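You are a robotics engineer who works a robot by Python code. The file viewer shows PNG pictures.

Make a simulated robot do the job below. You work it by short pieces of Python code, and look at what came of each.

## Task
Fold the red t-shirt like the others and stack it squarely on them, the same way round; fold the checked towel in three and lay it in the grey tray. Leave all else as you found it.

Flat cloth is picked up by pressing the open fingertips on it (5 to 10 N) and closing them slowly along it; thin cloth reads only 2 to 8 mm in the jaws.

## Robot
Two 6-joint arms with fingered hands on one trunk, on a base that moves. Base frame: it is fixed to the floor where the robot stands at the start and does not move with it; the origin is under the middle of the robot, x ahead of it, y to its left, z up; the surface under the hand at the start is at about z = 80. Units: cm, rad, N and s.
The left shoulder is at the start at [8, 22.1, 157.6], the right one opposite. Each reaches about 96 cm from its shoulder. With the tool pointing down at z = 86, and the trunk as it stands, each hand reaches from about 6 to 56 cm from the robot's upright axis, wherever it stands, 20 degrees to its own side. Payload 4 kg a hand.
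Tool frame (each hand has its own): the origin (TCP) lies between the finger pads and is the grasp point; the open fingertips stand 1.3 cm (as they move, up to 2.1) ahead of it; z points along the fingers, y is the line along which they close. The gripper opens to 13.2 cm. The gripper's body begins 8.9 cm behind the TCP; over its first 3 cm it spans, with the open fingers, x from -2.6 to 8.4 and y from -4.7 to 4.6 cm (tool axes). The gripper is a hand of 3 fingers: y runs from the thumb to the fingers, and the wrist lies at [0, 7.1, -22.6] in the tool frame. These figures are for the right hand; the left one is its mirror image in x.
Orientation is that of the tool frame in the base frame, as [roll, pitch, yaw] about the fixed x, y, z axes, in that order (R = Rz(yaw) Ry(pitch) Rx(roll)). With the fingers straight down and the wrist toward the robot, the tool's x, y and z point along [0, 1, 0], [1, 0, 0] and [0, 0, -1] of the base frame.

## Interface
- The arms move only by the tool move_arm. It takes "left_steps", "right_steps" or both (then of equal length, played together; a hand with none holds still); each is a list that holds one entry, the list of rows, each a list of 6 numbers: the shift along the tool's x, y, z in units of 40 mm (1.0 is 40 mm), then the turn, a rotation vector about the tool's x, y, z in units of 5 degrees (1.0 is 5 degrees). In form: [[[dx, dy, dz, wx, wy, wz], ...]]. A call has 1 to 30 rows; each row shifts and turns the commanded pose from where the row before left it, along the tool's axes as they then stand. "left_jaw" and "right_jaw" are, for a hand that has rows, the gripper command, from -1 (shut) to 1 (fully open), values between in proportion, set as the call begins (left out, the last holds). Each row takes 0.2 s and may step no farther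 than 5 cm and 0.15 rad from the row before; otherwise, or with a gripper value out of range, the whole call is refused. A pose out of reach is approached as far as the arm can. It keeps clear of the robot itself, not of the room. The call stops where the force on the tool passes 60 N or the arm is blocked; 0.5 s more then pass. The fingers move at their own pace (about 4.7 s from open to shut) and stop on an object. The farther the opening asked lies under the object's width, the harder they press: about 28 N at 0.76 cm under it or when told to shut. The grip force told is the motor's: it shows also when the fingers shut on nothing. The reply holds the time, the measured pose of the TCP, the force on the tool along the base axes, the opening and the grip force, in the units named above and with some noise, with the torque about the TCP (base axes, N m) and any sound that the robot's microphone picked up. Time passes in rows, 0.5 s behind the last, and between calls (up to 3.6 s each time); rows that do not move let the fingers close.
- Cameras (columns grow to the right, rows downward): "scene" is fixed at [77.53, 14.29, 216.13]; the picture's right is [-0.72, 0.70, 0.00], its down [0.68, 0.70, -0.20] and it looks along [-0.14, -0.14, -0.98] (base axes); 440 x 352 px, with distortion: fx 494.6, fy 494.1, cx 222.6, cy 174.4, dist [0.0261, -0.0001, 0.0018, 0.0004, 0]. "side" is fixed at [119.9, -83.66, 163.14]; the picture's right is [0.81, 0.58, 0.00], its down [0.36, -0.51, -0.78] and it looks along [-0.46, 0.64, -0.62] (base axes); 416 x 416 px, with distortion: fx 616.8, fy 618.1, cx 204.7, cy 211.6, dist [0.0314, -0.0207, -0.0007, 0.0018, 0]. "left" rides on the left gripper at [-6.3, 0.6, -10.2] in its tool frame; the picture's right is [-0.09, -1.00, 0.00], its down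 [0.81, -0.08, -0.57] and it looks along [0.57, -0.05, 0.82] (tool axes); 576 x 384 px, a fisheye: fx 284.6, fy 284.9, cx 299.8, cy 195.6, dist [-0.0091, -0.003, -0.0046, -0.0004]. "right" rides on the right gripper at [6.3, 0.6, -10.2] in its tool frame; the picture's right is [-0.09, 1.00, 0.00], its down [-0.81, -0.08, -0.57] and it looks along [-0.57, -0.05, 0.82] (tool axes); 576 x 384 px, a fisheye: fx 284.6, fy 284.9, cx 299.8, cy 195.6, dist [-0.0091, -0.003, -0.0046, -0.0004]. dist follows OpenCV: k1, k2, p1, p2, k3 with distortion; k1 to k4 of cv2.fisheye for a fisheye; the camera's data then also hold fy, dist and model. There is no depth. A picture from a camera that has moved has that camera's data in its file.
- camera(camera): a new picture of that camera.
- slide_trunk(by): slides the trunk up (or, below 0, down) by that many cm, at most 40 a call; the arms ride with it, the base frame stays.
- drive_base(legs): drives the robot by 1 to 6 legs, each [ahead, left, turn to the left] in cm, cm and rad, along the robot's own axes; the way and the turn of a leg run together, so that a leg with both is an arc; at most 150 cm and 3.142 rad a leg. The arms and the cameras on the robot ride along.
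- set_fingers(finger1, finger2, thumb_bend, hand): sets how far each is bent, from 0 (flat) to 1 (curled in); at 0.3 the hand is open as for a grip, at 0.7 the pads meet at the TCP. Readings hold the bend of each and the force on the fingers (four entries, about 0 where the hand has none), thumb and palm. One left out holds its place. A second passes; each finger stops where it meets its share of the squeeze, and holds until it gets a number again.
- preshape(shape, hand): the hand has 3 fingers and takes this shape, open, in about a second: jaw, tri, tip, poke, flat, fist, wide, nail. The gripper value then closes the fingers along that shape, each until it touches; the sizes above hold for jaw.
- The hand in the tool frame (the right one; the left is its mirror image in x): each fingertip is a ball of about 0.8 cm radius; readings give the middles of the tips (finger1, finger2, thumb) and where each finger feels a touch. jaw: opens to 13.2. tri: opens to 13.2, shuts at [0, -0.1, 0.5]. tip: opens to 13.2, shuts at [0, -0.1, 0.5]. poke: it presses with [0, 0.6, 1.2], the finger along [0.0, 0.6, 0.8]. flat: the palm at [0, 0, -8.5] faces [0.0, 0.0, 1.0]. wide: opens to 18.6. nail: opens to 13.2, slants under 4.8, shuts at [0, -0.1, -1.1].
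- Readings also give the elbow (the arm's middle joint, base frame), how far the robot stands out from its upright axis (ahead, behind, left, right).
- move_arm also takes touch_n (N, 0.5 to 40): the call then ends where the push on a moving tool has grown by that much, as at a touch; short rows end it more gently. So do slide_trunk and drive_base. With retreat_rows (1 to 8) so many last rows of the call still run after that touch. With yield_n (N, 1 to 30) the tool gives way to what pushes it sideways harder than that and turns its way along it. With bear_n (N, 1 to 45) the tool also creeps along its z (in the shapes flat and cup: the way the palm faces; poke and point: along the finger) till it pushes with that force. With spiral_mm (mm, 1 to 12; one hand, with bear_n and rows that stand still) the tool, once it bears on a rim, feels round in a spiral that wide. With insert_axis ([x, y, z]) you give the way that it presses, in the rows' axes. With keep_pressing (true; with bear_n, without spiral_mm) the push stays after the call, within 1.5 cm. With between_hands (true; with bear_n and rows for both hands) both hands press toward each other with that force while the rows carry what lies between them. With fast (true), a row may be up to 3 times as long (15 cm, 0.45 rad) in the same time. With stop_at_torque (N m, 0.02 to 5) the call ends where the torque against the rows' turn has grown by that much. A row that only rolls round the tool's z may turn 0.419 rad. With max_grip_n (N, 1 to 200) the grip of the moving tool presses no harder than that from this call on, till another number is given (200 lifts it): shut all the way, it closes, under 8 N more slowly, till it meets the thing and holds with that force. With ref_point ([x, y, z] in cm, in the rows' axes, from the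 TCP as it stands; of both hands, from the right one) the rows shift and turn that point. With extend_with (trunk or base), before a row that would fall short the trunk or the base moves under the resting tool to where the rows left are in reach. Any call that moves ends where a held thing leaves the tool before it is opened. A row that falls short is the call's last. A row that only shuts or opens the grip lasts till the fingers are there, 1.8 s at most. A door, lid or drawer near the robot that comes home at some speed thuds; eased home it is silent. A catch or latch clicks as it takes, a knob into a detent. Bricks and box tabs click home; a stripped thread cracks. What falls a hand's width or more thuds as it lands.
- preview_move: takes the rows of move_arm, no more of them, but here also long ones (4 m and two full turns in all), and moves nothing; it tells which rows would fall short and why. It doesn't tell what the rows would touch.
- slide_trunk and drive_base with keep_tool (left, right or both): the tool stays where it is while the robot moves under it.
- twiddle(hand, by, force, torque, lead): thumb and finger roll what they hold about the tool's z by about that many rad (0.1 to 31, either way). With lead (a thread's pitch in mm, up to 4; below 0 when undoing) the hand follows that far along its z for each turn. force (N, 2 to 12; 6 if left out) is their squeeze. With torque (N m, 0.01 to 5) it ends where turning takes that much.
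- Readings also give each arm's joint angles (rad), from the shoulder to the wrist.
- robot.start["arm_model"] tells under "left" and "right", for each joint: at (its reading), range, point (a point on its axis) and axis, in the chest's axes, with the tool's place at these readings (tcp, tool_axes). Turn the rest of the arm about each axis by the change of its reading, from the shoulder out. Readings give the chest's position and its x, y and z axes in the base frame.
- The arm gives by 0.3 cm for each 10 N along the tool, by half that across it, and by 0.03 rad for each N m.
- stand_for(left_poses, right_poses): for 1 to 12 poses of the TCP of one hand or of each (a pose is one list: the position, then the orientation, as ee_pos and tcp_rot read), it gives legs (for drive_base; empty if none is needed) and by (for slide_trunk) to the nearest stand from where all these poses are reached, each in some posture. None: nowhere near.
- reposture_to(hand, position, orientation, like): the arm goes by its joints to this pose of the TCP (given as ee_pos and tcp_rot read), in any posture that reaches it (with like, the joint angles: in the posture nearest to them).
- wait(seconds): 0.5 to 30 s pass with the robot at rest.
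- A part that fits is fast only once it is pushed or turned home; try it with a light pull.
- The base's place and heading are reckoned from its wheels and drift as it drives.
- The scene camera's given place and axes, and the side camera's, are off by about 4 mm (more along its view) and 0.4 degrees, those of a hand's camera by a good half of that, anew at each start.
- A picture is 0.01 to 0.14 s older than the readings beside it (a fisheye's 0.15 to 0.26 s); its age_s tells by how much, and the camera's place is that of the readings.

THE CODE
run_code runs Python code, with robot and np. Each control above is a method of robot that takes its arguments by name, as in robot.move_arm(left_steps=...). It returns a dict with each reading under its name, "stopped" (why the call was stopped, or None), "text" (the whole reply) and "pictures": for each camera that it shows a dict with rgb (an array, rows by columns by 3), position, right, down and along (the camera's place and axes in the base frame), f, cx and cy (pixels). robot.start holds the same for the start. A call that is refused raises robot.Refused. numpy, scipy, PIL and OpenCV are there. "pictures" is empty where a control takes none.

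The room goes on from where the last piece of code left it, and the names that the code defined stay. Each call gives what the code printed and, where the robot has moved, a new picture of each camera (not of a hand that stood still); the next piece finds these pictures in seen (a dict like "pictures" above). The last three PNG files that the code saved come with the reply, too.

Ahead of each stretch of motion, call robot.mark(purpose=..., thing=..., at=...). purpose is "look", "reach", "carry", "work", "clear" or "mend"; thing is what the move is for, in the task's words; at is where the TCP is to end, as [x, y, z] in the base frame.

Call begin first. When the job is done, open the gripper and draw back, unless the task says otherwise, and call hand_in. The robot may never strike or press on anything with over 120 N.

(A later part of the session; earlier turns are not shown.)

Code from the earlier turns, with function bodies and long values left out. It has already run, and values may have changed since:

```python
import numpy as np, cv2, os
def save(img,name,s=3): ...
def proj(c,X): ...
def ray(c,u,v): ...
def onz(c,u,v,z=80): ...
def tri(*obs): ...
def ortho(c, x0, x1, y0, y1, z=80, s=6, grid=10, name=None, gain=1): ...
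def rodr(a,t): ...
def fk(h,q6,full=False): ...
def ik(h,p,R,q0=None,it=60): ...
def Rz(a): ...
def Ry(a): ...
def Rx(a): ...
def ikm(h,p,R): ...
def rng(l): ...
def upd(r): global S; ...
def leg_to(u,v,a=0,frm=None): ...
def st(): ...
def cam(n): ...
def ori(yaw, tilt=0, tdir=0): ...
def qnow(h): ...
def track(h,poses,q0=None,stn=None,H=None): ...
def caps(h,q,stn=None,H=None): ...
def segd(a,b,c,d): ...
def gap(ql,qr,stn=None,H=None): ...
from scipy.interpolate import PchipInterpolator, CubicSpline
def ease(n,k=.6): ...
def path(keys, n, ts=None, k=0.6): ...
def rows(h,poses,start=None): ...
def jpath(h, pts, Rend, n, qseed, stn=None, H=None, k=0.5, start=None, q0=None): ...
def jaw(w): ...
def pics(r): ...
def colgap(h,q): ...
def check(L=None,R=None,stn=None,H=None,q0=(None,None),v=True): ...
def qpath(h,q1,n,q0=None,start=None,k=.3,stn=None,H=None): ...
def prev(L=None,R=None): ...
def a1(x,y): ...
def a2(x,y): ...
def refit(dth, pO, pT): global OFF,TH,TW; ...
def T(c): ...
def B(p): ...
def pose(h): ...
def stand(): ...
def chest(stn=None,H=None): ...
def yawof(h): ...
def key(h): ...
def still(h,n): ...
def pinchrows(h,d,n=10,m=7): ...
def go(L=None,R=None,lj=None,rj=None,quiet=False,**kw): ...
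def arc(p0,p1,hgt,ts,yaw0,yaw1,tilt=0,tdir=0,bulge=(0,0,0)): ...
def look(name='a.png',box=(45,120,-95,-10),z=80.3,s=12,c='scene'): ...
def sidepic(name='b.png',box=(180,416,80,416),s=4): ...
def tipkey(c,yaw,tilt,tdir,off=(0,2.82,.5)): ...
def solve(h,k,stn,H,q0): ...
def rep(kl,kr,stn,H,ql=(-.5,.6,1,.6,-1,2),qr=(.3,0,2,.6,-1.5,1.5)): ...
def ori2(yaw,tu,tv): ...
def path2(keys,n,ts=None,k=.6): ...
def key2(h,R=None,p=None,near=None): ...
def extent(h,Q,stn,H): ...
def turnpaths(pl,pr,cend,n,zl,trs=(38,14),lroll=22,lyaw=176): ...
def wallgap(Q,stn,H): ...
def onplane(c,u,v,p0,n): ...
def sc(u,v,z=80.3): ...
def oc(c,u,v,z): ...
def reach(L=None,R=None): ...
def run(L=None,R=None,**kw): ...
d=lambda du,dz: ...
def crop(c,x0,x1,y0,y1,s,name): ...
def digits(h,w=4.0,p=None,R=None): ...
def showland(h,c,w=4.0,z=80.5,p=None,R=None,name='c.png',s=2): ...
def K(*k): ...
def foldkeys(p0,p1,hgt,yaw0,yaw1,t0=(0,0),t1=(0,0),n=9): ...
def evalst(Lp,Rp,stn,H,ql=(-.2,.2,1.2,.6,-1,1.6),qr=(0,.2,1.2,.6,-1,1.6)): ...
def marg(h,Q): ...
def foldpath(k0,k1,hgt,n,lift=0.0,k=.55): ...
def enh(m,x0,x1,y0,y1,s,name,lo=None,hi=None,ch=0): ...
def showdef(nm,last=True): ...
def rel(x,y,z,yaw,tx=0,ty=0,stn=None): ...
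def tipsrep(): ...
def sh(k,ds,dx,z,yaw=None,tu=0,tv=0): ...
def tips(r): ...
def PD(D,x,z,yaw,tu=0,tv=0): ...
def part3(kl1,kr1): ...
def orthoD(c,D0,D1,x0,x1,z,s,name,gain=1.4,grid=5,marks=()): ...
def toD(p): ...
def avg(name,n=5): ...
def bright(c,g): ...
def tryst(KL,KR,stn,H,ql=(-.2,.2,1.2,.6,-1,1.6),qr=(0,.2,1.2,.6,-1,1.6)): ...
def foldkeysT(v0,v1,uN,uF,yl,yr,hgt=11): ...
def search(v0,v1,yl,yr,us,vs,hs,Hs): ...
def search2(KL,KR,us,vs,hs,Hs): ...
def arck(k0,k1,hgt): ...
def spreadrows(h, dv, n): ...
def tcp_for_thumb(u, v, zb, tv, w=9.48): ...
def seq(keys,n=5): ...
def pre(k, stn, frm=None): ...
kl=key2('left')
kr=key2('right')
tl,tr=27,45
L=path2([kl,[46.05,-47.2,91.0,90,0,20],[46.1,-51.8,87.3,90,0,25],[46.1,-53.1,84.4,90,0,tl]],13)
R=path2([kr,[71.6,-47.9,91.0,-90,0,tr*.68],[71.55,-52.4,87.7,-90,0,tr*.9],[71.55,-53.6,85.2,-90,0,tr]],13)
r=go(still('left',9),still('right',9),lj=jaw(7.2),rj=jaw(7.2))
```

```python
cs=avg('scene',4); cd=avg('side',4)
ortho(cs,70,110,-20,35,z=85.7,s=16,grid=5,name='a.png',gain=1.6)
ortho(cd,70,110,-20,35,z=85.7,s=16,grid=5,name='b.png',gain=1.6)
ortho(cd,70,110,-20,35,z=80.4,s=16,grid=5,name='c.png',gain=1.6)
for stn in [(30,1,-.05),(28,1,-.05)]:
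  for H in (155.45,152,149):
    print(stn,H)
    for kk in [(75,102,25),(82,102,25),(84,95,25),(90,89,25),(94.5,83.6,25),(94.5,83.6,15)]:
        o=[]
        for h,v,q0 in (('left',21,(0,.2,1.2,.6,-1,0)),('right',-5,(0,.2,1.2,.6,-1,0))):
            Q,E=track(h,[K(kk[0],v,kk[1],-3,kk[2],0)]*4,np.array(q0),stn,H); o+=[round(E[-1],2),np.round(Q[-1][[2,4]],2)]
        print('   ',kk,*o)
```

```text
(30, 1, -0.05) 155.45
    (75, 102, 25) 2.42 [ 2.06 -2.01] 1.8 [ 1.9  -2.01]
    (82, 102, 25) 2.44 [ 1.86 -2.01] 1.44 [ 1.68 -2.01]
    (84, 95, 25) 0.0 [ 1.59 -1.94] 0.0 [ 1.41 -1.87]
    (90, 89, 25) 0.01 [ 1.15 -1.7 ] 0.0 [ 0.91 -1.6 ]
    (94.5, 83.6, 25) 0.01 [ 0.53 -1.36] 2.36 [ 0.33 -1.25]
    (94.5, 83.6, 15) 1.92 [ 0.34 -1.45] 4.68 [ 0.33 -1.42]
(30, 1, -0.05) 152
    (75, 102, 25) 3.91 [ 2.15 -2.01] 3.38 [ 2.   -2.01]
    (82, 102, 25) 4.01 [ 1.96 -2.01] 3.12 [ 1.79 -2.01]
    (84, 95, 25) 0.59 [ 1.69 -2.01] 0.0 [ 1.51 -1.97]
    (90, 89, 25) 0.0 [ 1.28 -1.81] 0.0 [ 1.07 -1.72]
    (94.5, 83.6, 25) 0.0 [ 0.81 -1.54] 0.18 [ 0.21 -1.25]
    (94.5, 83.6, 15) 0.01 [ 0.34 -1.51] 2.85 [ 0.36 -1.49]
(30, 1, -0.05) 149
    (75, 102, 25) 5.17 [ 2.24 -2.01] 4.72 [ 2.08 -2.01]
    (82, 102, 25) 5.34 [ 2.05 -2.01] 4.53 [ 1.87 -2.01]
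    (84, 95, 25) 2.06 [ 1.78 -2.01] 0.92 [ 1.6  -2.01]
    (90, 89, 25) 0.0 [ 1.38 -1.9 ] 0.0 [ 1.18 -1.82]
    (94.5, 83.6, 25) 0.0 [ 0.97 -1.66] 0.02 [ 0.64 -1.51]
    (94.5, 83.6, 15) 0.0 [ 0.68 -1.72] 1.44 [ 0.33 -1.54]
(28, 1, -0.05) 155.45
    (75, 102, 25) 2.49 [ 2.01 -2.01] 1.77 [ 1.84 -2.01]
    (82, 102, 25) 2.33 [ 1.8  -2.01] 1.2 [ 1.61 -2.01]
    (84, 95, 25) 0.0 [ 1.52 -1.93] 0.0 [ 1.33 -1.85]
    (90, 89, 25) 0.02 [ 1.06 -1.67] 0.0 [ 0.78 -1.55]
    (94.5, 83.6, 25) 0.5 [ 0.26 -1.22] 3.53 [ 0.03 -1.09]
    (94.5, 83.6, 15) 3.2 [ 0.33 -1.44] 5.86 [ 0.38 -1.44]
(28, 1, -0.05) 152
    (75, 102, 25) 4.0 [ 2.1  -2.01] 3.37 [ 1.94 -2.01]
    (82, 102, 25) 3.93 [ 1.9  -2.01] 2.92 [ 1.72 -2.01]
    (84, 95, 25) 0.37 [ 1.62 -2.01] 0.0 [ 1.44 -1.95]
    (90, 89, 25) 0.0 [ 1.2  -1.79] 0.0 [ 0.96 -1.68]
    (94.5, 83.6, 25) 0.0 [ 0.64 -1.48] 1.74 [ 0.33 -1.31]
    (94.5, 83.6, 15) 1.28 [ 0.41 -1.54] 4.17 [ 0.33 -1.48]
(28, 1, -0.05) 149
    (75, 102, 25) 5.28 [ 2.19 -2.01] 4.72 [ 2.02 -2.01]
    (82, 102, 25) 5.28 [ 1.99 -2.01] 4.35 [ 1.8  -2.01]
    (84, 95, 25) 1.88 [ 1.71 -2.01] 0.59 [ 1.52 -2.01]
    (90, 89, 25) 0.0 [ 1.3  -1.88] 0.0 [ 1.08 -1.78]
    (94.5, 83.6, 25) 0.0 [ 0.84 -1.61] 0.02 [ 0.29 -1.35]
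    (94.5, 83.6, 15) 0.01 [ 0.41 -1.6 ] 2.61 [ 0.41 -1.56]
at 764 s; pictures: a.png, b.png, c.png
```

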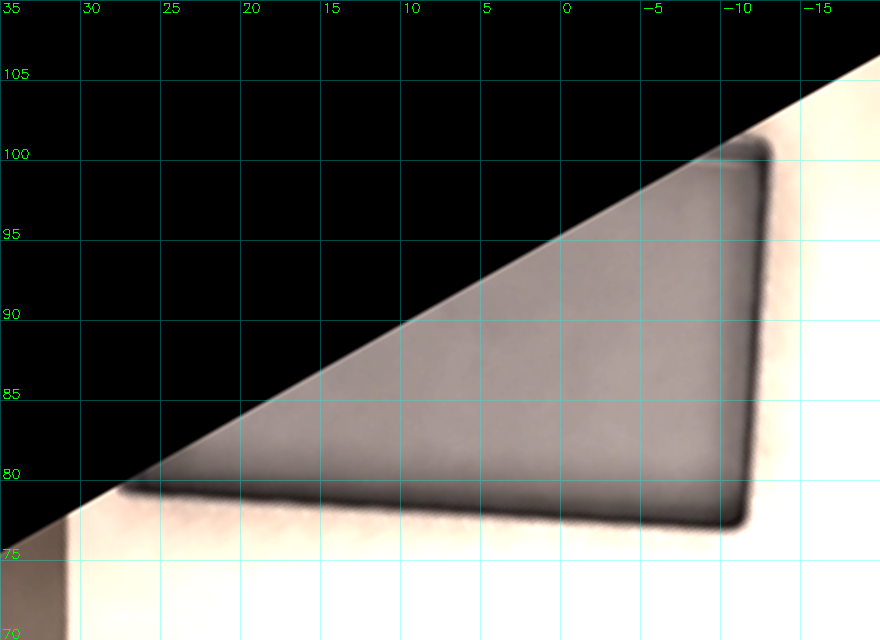

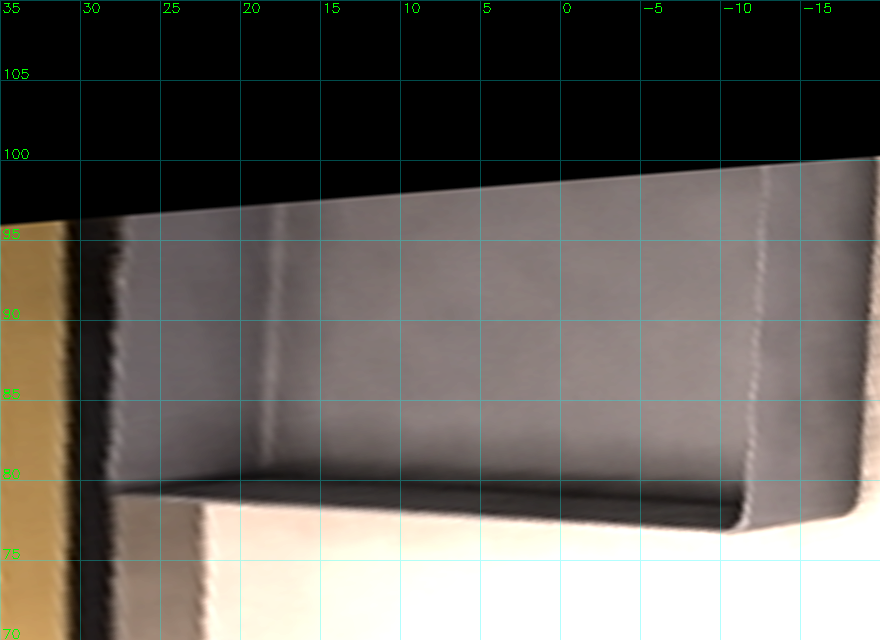

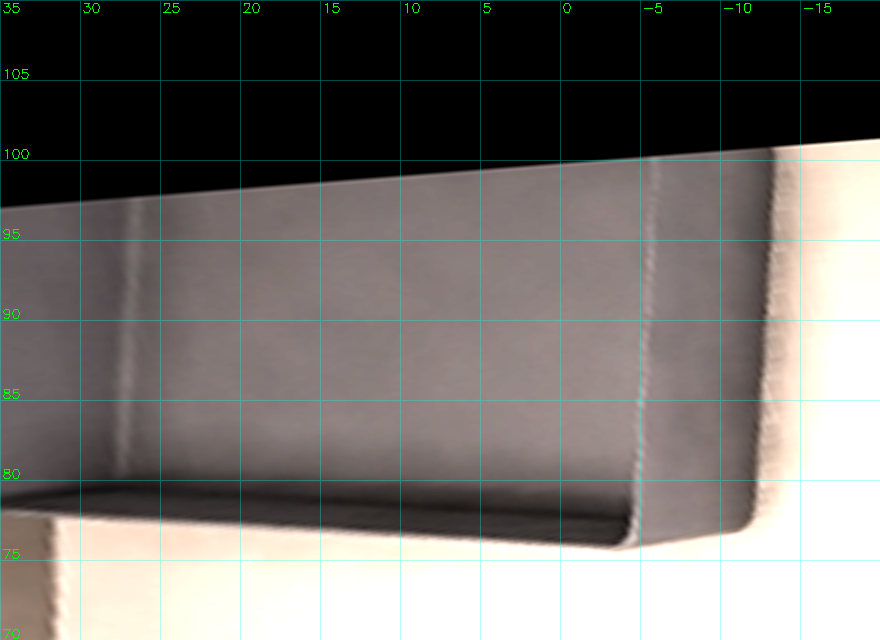

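```python
TC=np.array([90.3,7.5]); TA=-3.6
def trayk(s,t,z,tilt):
    a=np.radians(TA); e=np.array([np.cos(a),np.sin(a)]); n=np.array([-np.sin(a),np.cos(a)])
    p=TC+s*e+t*n; return [p[0],p[1],z,TA,tilt*e[0],tilt*e[1]]
def tk(s,z,tilt,stn,H):
    o=[]
    for h,t in (('left',12.9),('right',-12.9)):
        Q,E=track(h,[K(*trayk(s,t,z,tilt))]*5,np.array((0,.3,1.2,0,-1.5,0)),stn,H); o+=[round(E[-1],1),np.round(Q[-1][[2,4]],2)]
    return o
for stn in [(31,-.5,0),(31,-3,.1),(31,-6,.2),(32,-2,.05)]:
  for H in (152,150,148):
    print(stn,H)
    for kk in [(-6,95,28),(-6,95,35),(4,83.4,15),(4,83.4,20),(4,83.4,25)]:
        print('   ',kk,*tk(*kk,stn,H))
```

```text
(31, -0.5, 0) 152
    (-6, 95, 28) 0.0 [ 1.68 -1.98] 0.0 [ 1.61 -1.94]
    (-6, 95, 35) 0.0 [ 1.74 -1.85] 0.0 [ 1.67 -1.83]
    (4, 83.4, 15) 0.4 [ 0.21 -1.43] 1.1 [ 0.06 -1.34]
    (4, 83.4, 20) 0.0 [ 0.56 -1.53] 0.0 [ 0.41 -1.43]
    (4, 83.4, 25) 0.0 [ 0.74 -1.51] 0.0 [ 0.65 -1.46]
(31, -0.5, 0) 150
    (-6, 95, 28) 0.6 [ 1.73 -2.01] 0.0 [ 1.66 -2.  ]
    (-6, 95, 35) 0.0 [ 1.8  -1.91] 0.0 [ 1.72 -1.89]
    (4, 83.4, 15) 0.0 [ 0.49 -1.62] 0.0 [ 0.29 -1.5 ]
    (4, 83.4, 20) 0.0 [ 0.72 -1.63] 0.0 [ 0.63 -1.57]
    (4, 83.4, 25) 0.0 [ 0.87 -1.6 ] 0.0 [ 0.79 -1.55]
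(31, -0.5, 0) 148
    (-6, 95, 28) 1.5 [ 1.79 -2.01] 0.9 [ 1.72 -2.01]
    (-6, 95, 35) 0.0 [ 1.85 -1.97] 0.0 [ 1.77 -1.95]
    (4, 83.4, 15) 0.0 [ 0.67 -1.73] 0.0 [ 0.58 -1.67]
    (4, 83.4, 20) 0.0 [ 0.84 -1.72] 0.0 [ 0.77 -1.67]
    (4, 83.4, 25) 0.0 [ 0.97 -1.68] 0.0 [ 0.9  -1.63]
(31, -3, 0.1) 152
    (-6, 95, 28) 0.0 [ 1.6  -1.97] 0.0 [ 1.65 -1.95]
    (-6, 95, 35) 0.0 [ 1.67 -1.84] 0.0 [ 1.71 -1.83]
    (4, 83.4, 15) 2.0 [ 0.03 -1.34] 0.0 [ 0.3  -1.46]
    (4, 83.4, 20) 0.5 [ 0.16 -1.32] 0.0 [ 0.62 -1.53]
    (4, 83.4, 25) 0.0 [ 0.52 -1.41] 0.0 [ 0.78 -1.51]
(31, -3, 0.1) 150
    (-6, 95, 28) 0.3 [ 1.66 -2.01] 0.0 [ 1.7 -2. ]
    (-6, 95, 35) 0.0 [ 1.73 -1.9 ] 0.0 [ 1.76 -1.89]
    (4, 83.4, 15) 1.0 [ 0.08 -1.4 ] 0.0 [ 0.59 -1.63]
    (4, 83.4, 20) 0.0 [ 0.46 -1.51] 0.0 [ 0.77 -1.63]
    (4, 83.4, 25) 0.0 [ 0.69 -1.53] 0.0 [ 0.89 -1.59]
(31, -3, 0.1) 148
    (-6, 95, 28) 1.3 [ 1.72 -2.01] 0.9 [ 1.76 -2.01]
    (-6, 95, 35) 0.0 [ 1.78 -1.96] 0.0 [ 1.81 -1.95]
    (4, 83.4, 15) 0.0 [ 0.31 -1.56] 0.0 [ 0.74 -1.73]
    (4, 83.4, 20) 0.0 [ 0.65 -1.64] 0.0 [ 0.88 -1.71]
    (4, 83.4, 25) 0.0 [ 0.82 -1.62] 0.0 [ 0.99 -1.66]
(31, -6, 0.2) 152
    (-6, 95, 28) 0.0 [ 1.51 -1.94] 0.0 [ 1.68 -1.95]
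    (-6, 95, 35) 0.0 [ 1.59 -1.83] 0.0 [ 1.73 -1.83]
    (4, 83.4, 15) 3.5 [ 0.03 -1.33] 0.0 [ 0.55 -1.57]
    (4, 83.4, 20) 2.3 [ 0.03 -1.25] 0.0 [ 0.74 -1.57]
    (4, 83.4, 25) 1.0 [ 0.07 -1.18] 0.0 [ 0.86 -1.53]
(31, -6, 0.2) 150
    (-6, 95, 28) 0.0 [ 1.57 -2.  ] 0.0 [ 1.73 -2.  ]
    (-6, 95, 35) 0.0 [ 1.65 -1.88] 0.0 [ 1.78 -1.89]
    (4, 83.4, 15) 2.6 [ 0.03 -1.37] 0.0 [ 0.72 -1.68]
    (4, 83.4, 20) 1.3 [ 0.03 -1.29] 0.0 [ 0.86 -1.66]
    (4, 83.4, 25) 0.0 [ 0.35 -1.37] 0.0 [ 0.97 -1.61]
(31, -6, 0.2) 148
    (-6, 95, 28) 0.9 [ 1.63 -2.01] 0.9 [ 1.79 -2.01]
    (-6, 95, 35) 0.0 [ 1.69 -1.94] 0.0 [ 1.83 -1.95]
    (4, 83.4, 15) 1.7 [ 0.03 -1.41] 0.0 [ 0.84 -1.76]
    (4, 83.4, 20) 0.2 [ 0.21 -1.42] 0.0 [ 0.96 -1.73]
    (4, 83.4, 25) 0.0 [ 0.6  -1.52] 0.0 [ 1.06 -1.68]
(32, -2, 0.05) 152
    (-6, 95, 28) 0.0 [ 1.67 -1.98] 0.0 [ 1.65 -1.95]
    (-6, 95, 35) 0.0 [ 1.74 -1.85] 0.0 [ 1.71 -1.84]
    (4, 83.4, 15) 0.4 [ 0.21 -1.43] 0.0 [ 0.34 -1.48]
    (4, 83.4, 20) 0.0 [ 0.55 -1.52] 0.0 [ 0.64 -1.53]
    (4, 83.4, 25) 0.0 [ 0.74 -1.51] 0.0 [ 0.78 -1.51]
(32, -2, 0.05) 150
    (-6, 95, 28) 0.5 [ 1.73 -2.01] 0.0 [ 1.71 -2.01]
    (-6, 95, 35) 0.0 [ 1.79 -1.91] 0.0 [ 1.76 -1.89]
    (4, 83.4, 15) 0.0 [ 0.47 -1.61] 0.0 [ 0.6  -1.64]
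    (4, 83.4, 20) 0.0 [ 0.72 -1.63] 0.0 [ 0.78 -1.63]
    (4, 83.4, 25) 0.0 [ 0.86 -1.6 ] 0.0 [ 0.9  -1.59]
(32, -2, 0.05) 148
    (-6, 95, 28) 1.5 [ 1.79 -2.01] 1.0 [ 1.77 -2.01]
    (-6, 95, 35) 0.0 [ 1.84 -1.97] 0.0 [ 1.81 -1.95]
    (4, 83.4, 15) 0.0 [ 0.66 -1.73] 0.0 [ 0.75 -1.74]
    (4, 83.4, 20) 0.0 [ 0.84 -1.72] 0.0 [ 0.89 -1.71]
    (4, 83.4, 25) 0.0 [ 0.96 -1.67] 0.0 [ 1.   -1.67]
at 764 s; pictures: none, as the robot has not moved
```

```python
cl=cam('left');cr=cam('right')
ortho(cl,38,60,-62,-36,z=81.0,s=28,grid=2,name='b.png',gain=1.0)
ortho(cr,50,80,-62,-36,z=81.0,s=28,grid=2,name='c.png',gain=1.0)
kl=key2('left');kr=key2('right');print(np.round(kl,1),np.round(kr,1))
L=path2([kl,[46.2,-53.0,87.0,90,0,22],[46.1,-47,88.0,90,0,8],[46.1,-42.9,86,90,0,0]],30,ts=[0,.2,.6,1],k=.4)
R=path2([kr,[71.8,-53.8,88.0,-84,0,36],[73,-52.5,90.5,-25,6,12],[73,-46.5,89,50,4,0],[72.4,-43.1,86,90,0,0]],30,ts=[0,.16,.45,.75,1],k=.4)
check(L,R)
print(np.round([min(d[2] for d in digits('right',7.2,*q))-.8 for q in R[:12]],1))
```

```text
[ 46.2 -53.1  84.4  90.    0.1  27.1] [ 71.6 -53.6  85.2 -90.   -0.3  45.2]
left err 0.02 margin [0.6  0.82 0.79 2.15 0.65 0.71] maxdq 0.05 elbow z 118 qend [-0.6  -0.33  1.71  0.72 -1.36  1.52] step 0.8 0.027
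right err 2.2 margin [1.28 1.01 0.99 1.43 0.   1.86] maxdq 0.14 elbow z 118 qend [-0.39  0.29  1.03 -0.44 -1.87 -0.69] step 1.0 0.197
gap 5.1
column [np.float64(10.3), np.float64(10.2)]
[81.4 81.9 82.5 83.  83.6 84.1 84.6 85.2 85.9 86.6 87.4 88.1]
at 764 s; pictures: b.png, c.png
```

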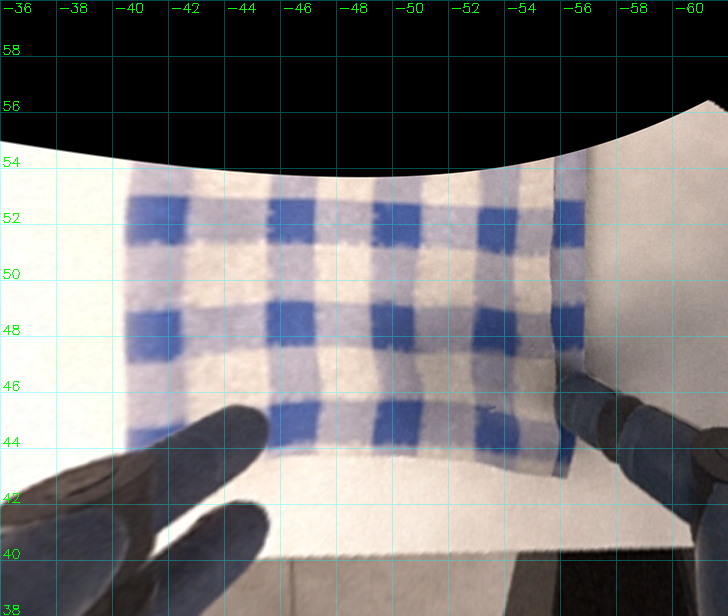

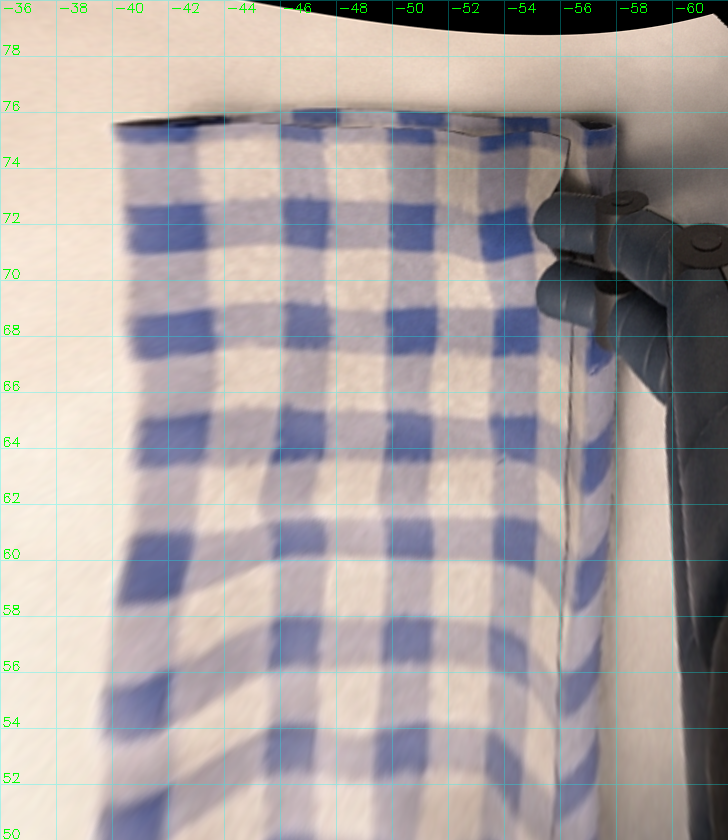

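```python
N=30
L=path2([kl,[46.2,-53.0,87.0,90,0,22],[46.4,-47,88.0,90,0,8],[46.6,-42.5,85.5,90,0,0]],N,ts=[0,.2,.6,1],k=.3)
R=path2([kr,[71.8,-53.8,87.6,-80,1,36],[73.5,-52.0,88.5,-22,12,14],[73.5,-46.5,87.3,45,11,2],[72.5,-42.9,85.5,90,0,0]],N,ts=[0,.15,.43,.73,1],k=.3)
check(L,R)
print(np.round([min(d[2] for d in digits('right',7.2,*q))-.8 for q in R],1))
print(showdef('ease')[1])
# lift and carry
stn=stand(); stT=(31.5,-1.5,.02)
cL=pre(trayk(-6,12.9,100,32),stT); cR=pre(trayk(-6,-12.9,100,32),stT); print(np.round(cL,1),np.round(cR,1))
```

```text
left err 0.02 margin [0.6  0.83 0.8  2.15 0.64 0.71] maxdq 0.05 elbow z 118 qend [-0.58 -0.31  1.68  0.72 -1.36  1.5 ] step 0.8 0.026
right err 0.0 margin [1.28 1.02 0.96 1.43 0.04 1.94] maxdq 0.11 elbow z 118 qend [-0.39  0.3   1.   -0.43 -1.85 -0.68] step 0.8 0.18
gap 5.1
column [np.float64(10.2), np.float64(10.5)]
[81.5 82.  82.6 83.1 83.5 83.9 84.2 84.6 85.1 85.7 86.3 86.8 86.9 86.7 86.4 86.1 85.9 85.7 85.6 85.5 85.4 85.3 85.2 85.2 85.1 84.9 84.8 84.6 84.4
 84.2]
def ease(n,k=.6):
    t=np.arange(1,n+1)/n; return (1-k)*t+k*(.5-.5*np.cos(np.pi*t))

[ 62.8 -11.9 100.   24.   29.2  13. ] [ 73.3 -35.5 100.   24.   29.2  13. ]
at 764 s; pictures: none, as the robot has not moved
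```

```python
L=path2([kl,[46.2,-53.0,86.8,90,0,22],[46.4,-47,87.6,90,0,8],[46.6,-42.5,85.5,90,0,0]],N,ts=[0,.16,.6,1],k=.25)
R=path2([kr,[71.8,-53.8,87.3,-76,2,37],[73.5,-52.0,88.3,-22,12,16],[73.5,-46.5,87.2,42,12,3],[72.5,-42.9,85.5,90,0,0]],N,ts=[0,.12,.40,.72,1],k=.25)
o=check(L,R)
rr=np.array(rows('right',R)); print(np.round(np.linalg.norm(rr[:,3:],axis=1)*np.radians(5),3).max())
print(np.round([min(d[2] for d in digits('right',7.2,*q))-.8 for q in R[:8]],1))
if np.linalg.norm(rr[:,3:],axis=1).max()*np.radians(5)<.149:
    robot.mark(purpose='reach',thing='checked towel',at=B([46.6,-42.5,81.6]))
    r=run(L,R,lj=jaw(7.2),rj=jaw(7.2))
    look('a.png',(30,90,-75,-15),80.3,14,c='scene')
    cl=cam('left');cr=cam('right')
    ortho(cl,38,60,-60,-34,z=81.0,s=28,grid=2,name='b.png',gain=1.0)
    ortho(cr,58,80,-60,-34,z=81.0,s=28,grid=2,name='c.png',gain=1.0)
```

```text
left err 0.02 margin [0.6  0.84 0.81 2.15 0.64 0.71] maxdq 0.04 elbow z 118 qend [-0.58 -0.31  1.68  0.72 -1.36  1.5 ] step 0.7 0.022
right err 0.0 margin [1.29 1.03 0.96 1.45 0.06 2.  ] maxdq 0.1 elbow z 118 qend [-0.39  0.3   1.   -0.43 -1.85 -0.68] step 0.8 0.151
gap 5.1
column [np.float64(10.2), np.float64(10.8)]
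0.151
[81.5 82.1 82.7 83.2 83.6 84.  84.4 84.9]
at 764 s; pictures: none, as the robot has not moved
```

```python
L=path2([kl,[46.2,-53.0,86.8,90,0,22],[46.4,-47,87.6,90,0,8],[46.6,-42.5,85.5,90,0,0]],N,ts=[0,.16,.6,1],k=.2)
R=path2([kr,[71.8,-53.8,87.3,-76,2,37],[73.5,-52.0,88.3,-22,12,16],[73.5,-46.5,87.2,42,12,3],[72.5,-42.9,85.5,90,0,0]],N,ts=[0,.11,.40,.73,1],k=.2)
rr=np.array(rows('right',R)); m=np.linalg.norm(rr[:,3:],axis=1).max()*np.radians(5); print(m)
if m<.149:
    robot.mark(purpose='reach',thing='checked towel',at=B([46.6,-42.5,81.6]))
    r=run(L,R)
    look('a.png',(30,90,-75,-15),80.3,14,c='scene')
    cl=cam('left');cr=cam('right')
    ortho(cl,38,60,-60,-34,z=81.0,s=28,grid=2,name='b.png',gain=1.0)
    ortho(cr,58,80,-60,-34,z=81.0,s=28,grid=2,name='c.png',gain=1.0)
```

```text
0.1406480637159013
left err 0.02 margin [0.6  0.84 0.81 2.15 0.64 0.71] maxdq 0.04 elbow z 118 qend [-0.58 -0.31  1.68  0.72 -1.36  1.5 ] step 0.7 0.021
right err 0.0 margin [1.29 1.03 0.96 1.45 0.06 2.  ] maxdq 0.09 elbow z 118 qend [-0.39  0.3   1.   -0.43 -1.85 -0.68] step 0.7 0.141
gap 5.1
column [np.float64(10.2), np.float64(10.8)]
t 770.1 stopped None stand [ 25.59  -56.47    0.501] H 155.45
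left [ 46.64 -42.41  85.49] y [-0.  1. -0.] z [ 0. -0. -1.] F [-0.1 -0.4  0.8] w 7.2 g 0.0 q [-0.6  -0.32  1.69  0.71 -1.35  1.51]
right [ 72.49 -42.77  85.44] y [-0.  1.  0.] z [-0.  0. -1.] F [ 0.1 -0.3  0.6] w 7.18 g 0.1 q [-0.39  0.28  1.03 -0.44 -1.86 -0.69]
at 770 s; pictures: scene, right, left, side, a.png, b.png, c.png
```

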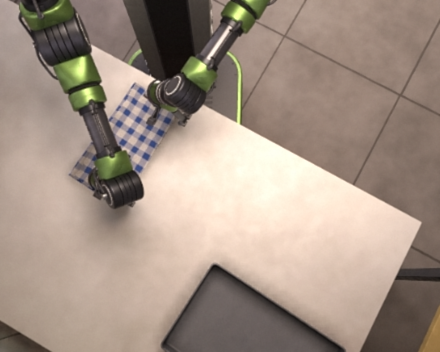

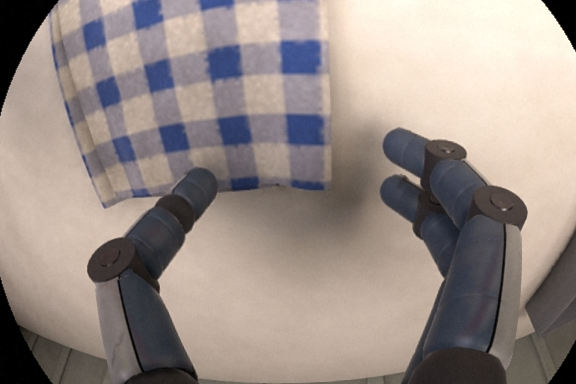

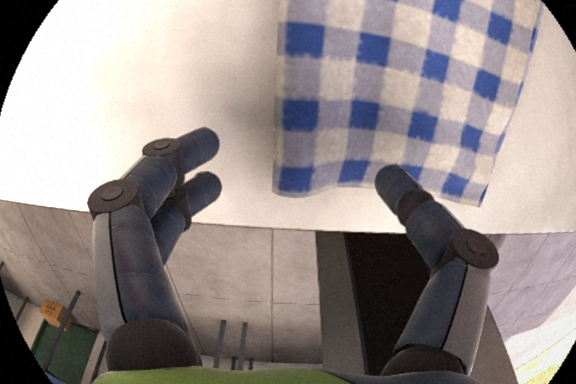

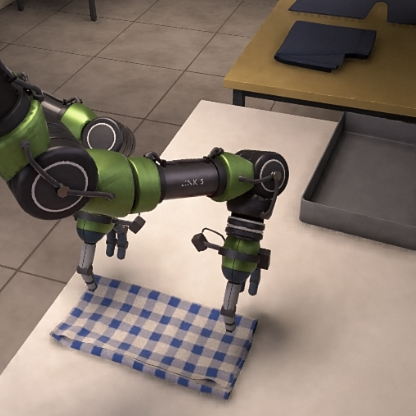

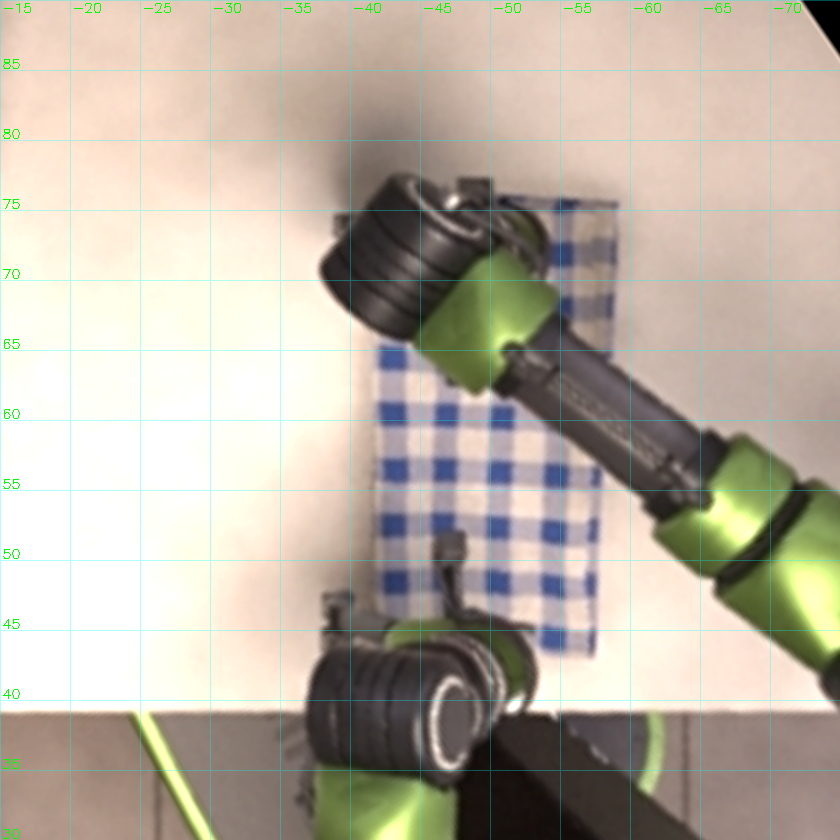

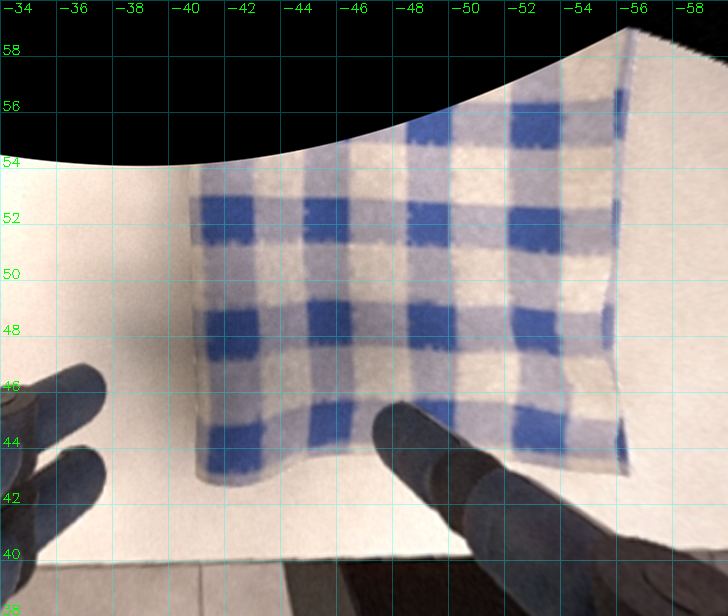

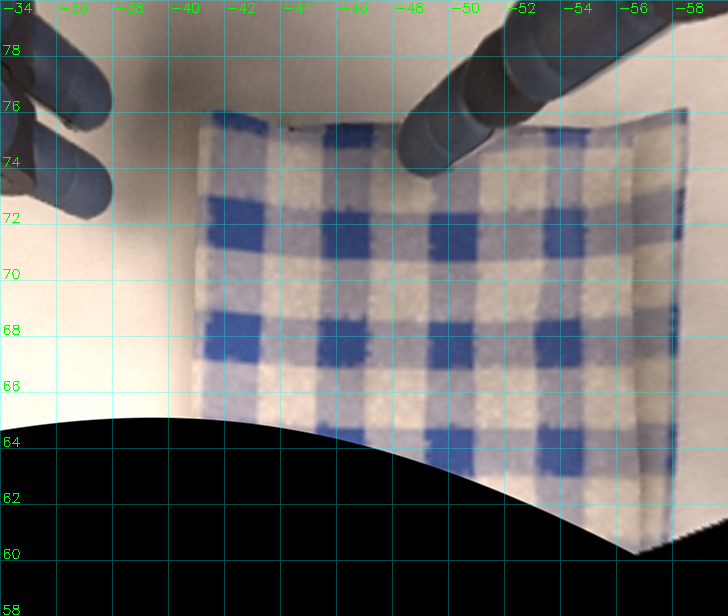

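```python
kl=key2('left');kr=key2('right')
L=path2([kl,[47.1,-42.0,83.9,90,0,0],[47.3,-41.9,82.3,90,0,0]],8)
R=path2([kr,[72.0,-42.25,83.9,90,0,0],[71.8,-42.1,82.3,90,0,0]],8)
r=run(L,R,lj=jaw(4.4),rj=jaw(4.4))
print(tips(r))
showland('left',cam('left'),w=4.4,z=80.3,name='b.png',s=1.5)
showland('right',cam('right'),w=4.4,z=80.3,name='c.png',s=1.5)
```

```text
left err 0.01 margin [1.29 0.84 0.89 2.14 0.65 1.51] maxdq 0.02 elbow z 118 qend [-0.56 -0.27  1.54  0.73 -1.31  1.43] step 0.5 0.001
right err 0.02 margin [1.46 1.46 0.77 2.43 0.16 2.32] maxdq 0.03 elbow z 121 qend [-0.41  0.36  0.8  -0.41 -1.74 -0.61] step 0.5 0.001
gap 7.5
column [np.float64(10.1), np.float64(15.0)]
t 773.1 stopped None stand [ 25.59  -56.47    0.501] H 155.45
left [ 47.25 -41.87  82.32] y [-0.  1. -0.] z [ 0. -0. -1.] F [ 0.  -0.8  0.8] w 4.34 g 0.2 q [-0.57 -0.28  1.56  0.73 -1.3   1.43]
right [ 71.81 -42.23  82.33] y [0. 1. 0.] z [ 0.  0. -1.] F [ 0.3 -0.2  0.4] w 4.32 g 0.1 q [-0.41  0.34  0.85 -0.41 -1.75 -0.61]
{'left': ([[-1.18, 3.01, 0.48], [1.23, 3.0, 0.46], [0.01, -3.06, 0.42]], 0.2), 'right': ([[1.22, 2.99, 0.49], [-1.2, 2.88, 0.59], [0.01, -3.11, 0.51]], 0.1)}
None
at 773 s; pictures: scene, right, left, side, b.png, c.png
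```

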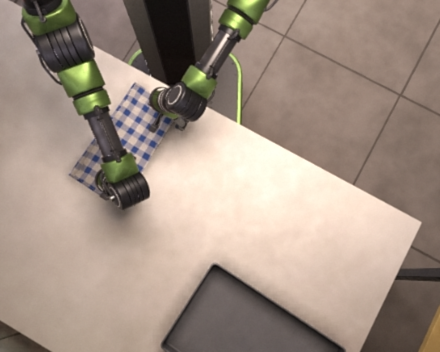

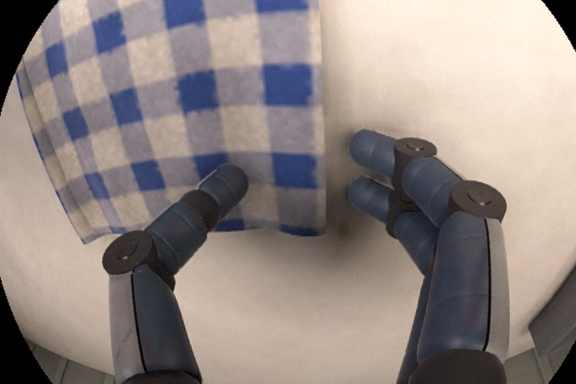

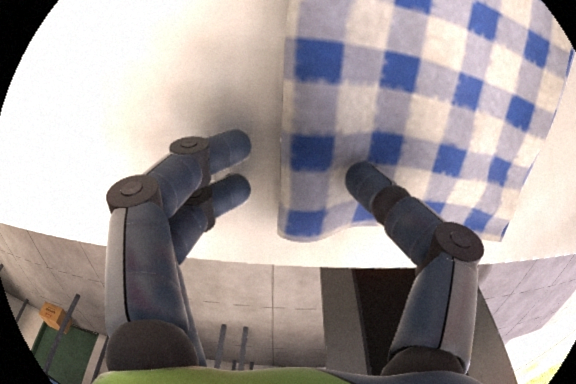

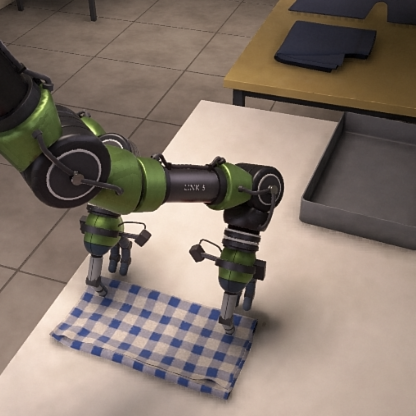

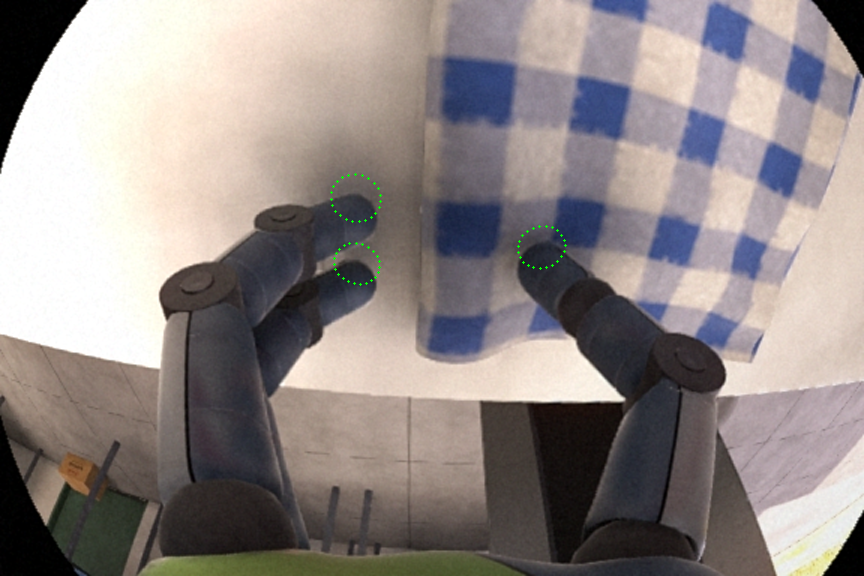

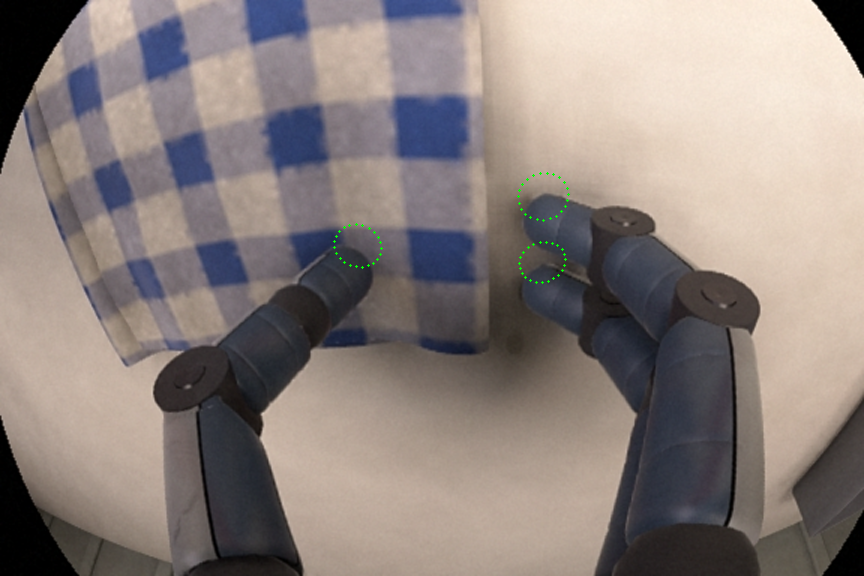

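```python
r=go(still('left',6),still('right',6),bear_n=6)
r=go(pinchrows('left',-1.9,10,7),pinchrows('right',-1.9,10,7),lj=-1,rj=-1,bear_n=6)
print(tips(r))
sidepic('b.png',(170,416,0,320),3)
```

```text
t 774.9 stopped None stand [ 25.581 -56.467   0.501] H 155.46
left [ 47.26 -41.91  81.6 ] y [-0.  1. -0.] z [ 0. -0. -1.] F [-0.3 -0.6  2.6] w 4.36 g 0.0 q [-0.57 -0.27  1.53  0.73 -1.29  1.42]
right [ 71.86 -42.18  81.51] y [ 0.    1.   -0.01] z [-0.   -0.01 -1.  ] F [-1.2 -0.6  6. ] w 4.37 g 0.1 q [-0.41  0.37  0.77 -0.41 -1.72 -0.59]
t 777.6 stopped None stand [ 25.594 -56.461   0.501] H 155.45
left [ 47.35 -43.79  81.7 ] y [-0.  1. -0.] z [ 0.01 -0.   -1.  ] F [ 0.2 -0.8  4.3] w 0.2 g 28.2 q [-0.65 -0.26  1.52  0.74 -1.24  1.47]
right [ 71.8  -44.07  81.48] y [ 0.  1. -0.] z [-0. -0. -1.] F [-0.3 -0.2  6. ] w 0.2 g 28.0 q [-0.38  0.3   0.87 -0.42 -1.74 -0.63]
{'left': ([[-1.26, 0.34, 0.38], [1.14, 0.35, 0.47], [0.03, -0.94, 0.18]], 28.2), 'right': ([[1.23, 0.29, 0.62], [-1.22, 0.3, 0.47], [-0.04, -1.39, 0.3]], 28.0)}
None
at 778 s; pictures: scene, right, left, side, b.png
```

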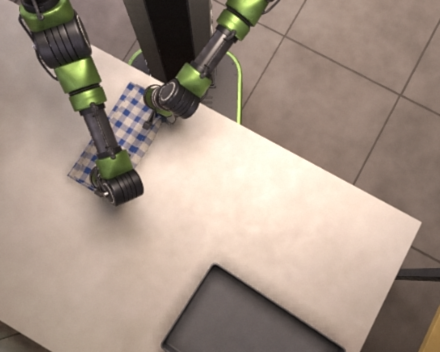

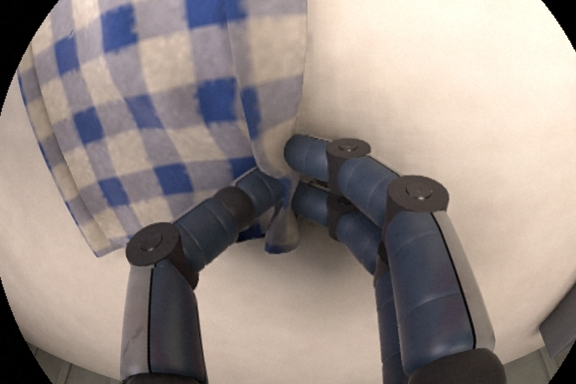

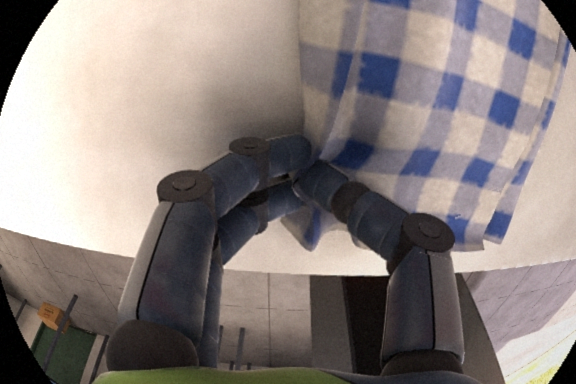

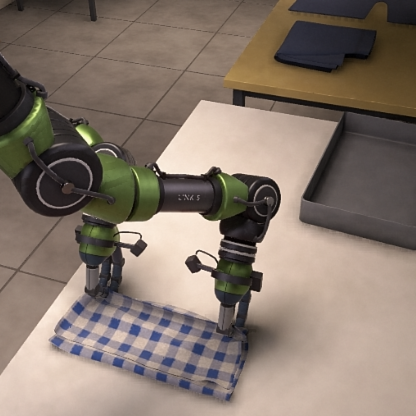

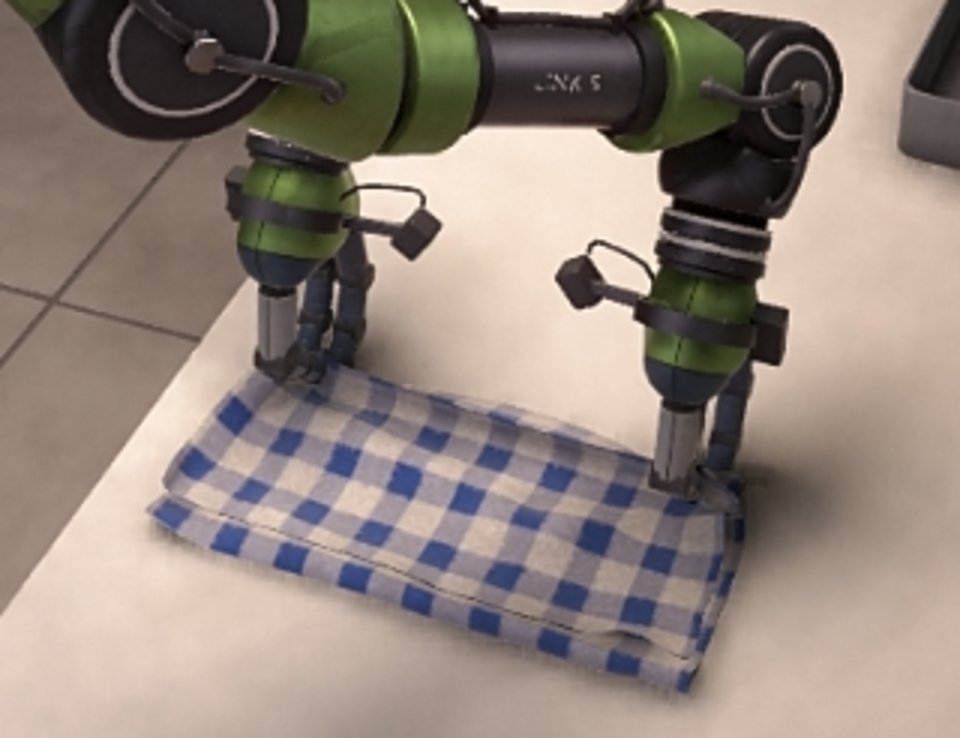

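```python
kl=key2('left');kr=key2('right')
HD=np.hypot(kl[0]-kr[0],kl[1]-kr[1])/2-.1; print(HD)
def pairpath(keys,n,ts=None,k=.5,first=None):
    Kk=np.array(keys,float)
    if ts is None: ts=np.linspace(0,1,len(keys))
    Ls=[];Rs=[]
    for cu,cv,z,ph,tl in PchipInterpolator(ts,Kk)(ease(n,k)):
        a=np.radians(ph); e=np.array([np.cos(a),np.sin(a)]); nn=np.array([-np.sin(a),np.cos(a)])
        for o,s in ((Ls,1),(Rs,-1)):
            p=np.array([cu,cv])+s*HD*nn; o.append(K(p[0],p[1],z,ph,*(tl*e)))
    return Ls,Rs
c0=[(kl[0]+kr[0])/2,(kl[1]+kr[1])/2,81.6,90,0]
c1=[c0[0],-45.3,89.5,90,9]
cT=pre(trayk(-6,0,100,32),stT); cT=[cT[0],cT[1],100,cT[3],32]; print(np.round(cT,1))
LA,RA=pairpath([c0,[c0[0],-44.2,85,90,2],c1],10)
LB,RB=pairpath([c1,[60,-45.5,95.8,86,21],[64,-36,99.3,56,30],cT],28,ts=[0,.27,.63,1])
o=check(LA+LB,RA+RB)
robot.mark(purpose='carry',thing='checked towel',at=B(trayk(4,12.2,83.4,18)[:3]))
r=run(LA,RA)
print(tips(r))
sidepic('b.png',(170,416,0,320),3)
```

```text
12.127911718686887
[ 68.1 -23.7 100.   24.   32. ]
left err 0.02 margin [0.91 0.86 0.52 2.13 0.04 1.02] maxdq 0.17 elbow z 118 qend [-0.03  0.06  1.75 -0.01 -1.95 -0.05] step 2.8 0.084
right err 0.02 margin [1.41 1.13 0.75 2.44 0.03 2.13] maxdq 0.1 elbow z 118 qend [-0.45  0.12  1.68  0.08 -1.92  0.56] step 1.1 0.084
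gap 6.1
column [np.float64(9.9), np.float64(12.4)]
left err 0.02 margin [1.04 0.86 0.76 2.13 0.64 1.18] maxdq 0.06 elbow z 118 qend [-0.82 -0.29  1.8   0.53 -1.36  1.82] step 1.1 0.029
right err 0.02 margin [1.48 1.26 0.83 2.44 0.11 2.19] maxdq 0.08 elbow z 119 qend [-0.31  0.1   1.41 -0.38 -1.9  -0.81] step 1.1 0.029
gap 6.7
column [np.float64(10.6), np.float64(13.5)]
t 780.5 stopped None stand [ 25.59  -56.47    0.501] H 155.45
left [ 47.43 -45.38  89.34] y [0.   0.99 0.15] z [-0.01  0.15 -0.99] F [ 0.4 -0.6  0.9] w 0.2 g 27.9 q [-0.84 -0.29  1.8   0.52 -1.36  1.83]
right [ 71.69 -45.39  89.35] y [0.   0.99 0.16] z [ 0.01  0.16 -0.99] F [-0.4 -0.   0.1] w 0.2 g 27.7 q [-0.31  0.09  1.43 -0.38 -1.9  -0.81]
{'left': ([[-1.26, 0.34, 0.38], [1.1, 0.2, 0.44], [0.03, -0.94, 0.18]], 27.9), 'right': ([[1.2, 0.21, 0.52], [-1.21, 0.2, 0.46], [-0.01, -1.3, 0.16]], 27.7)}
None
at 781 s; pictures: scene, right, left, side, b.png
```

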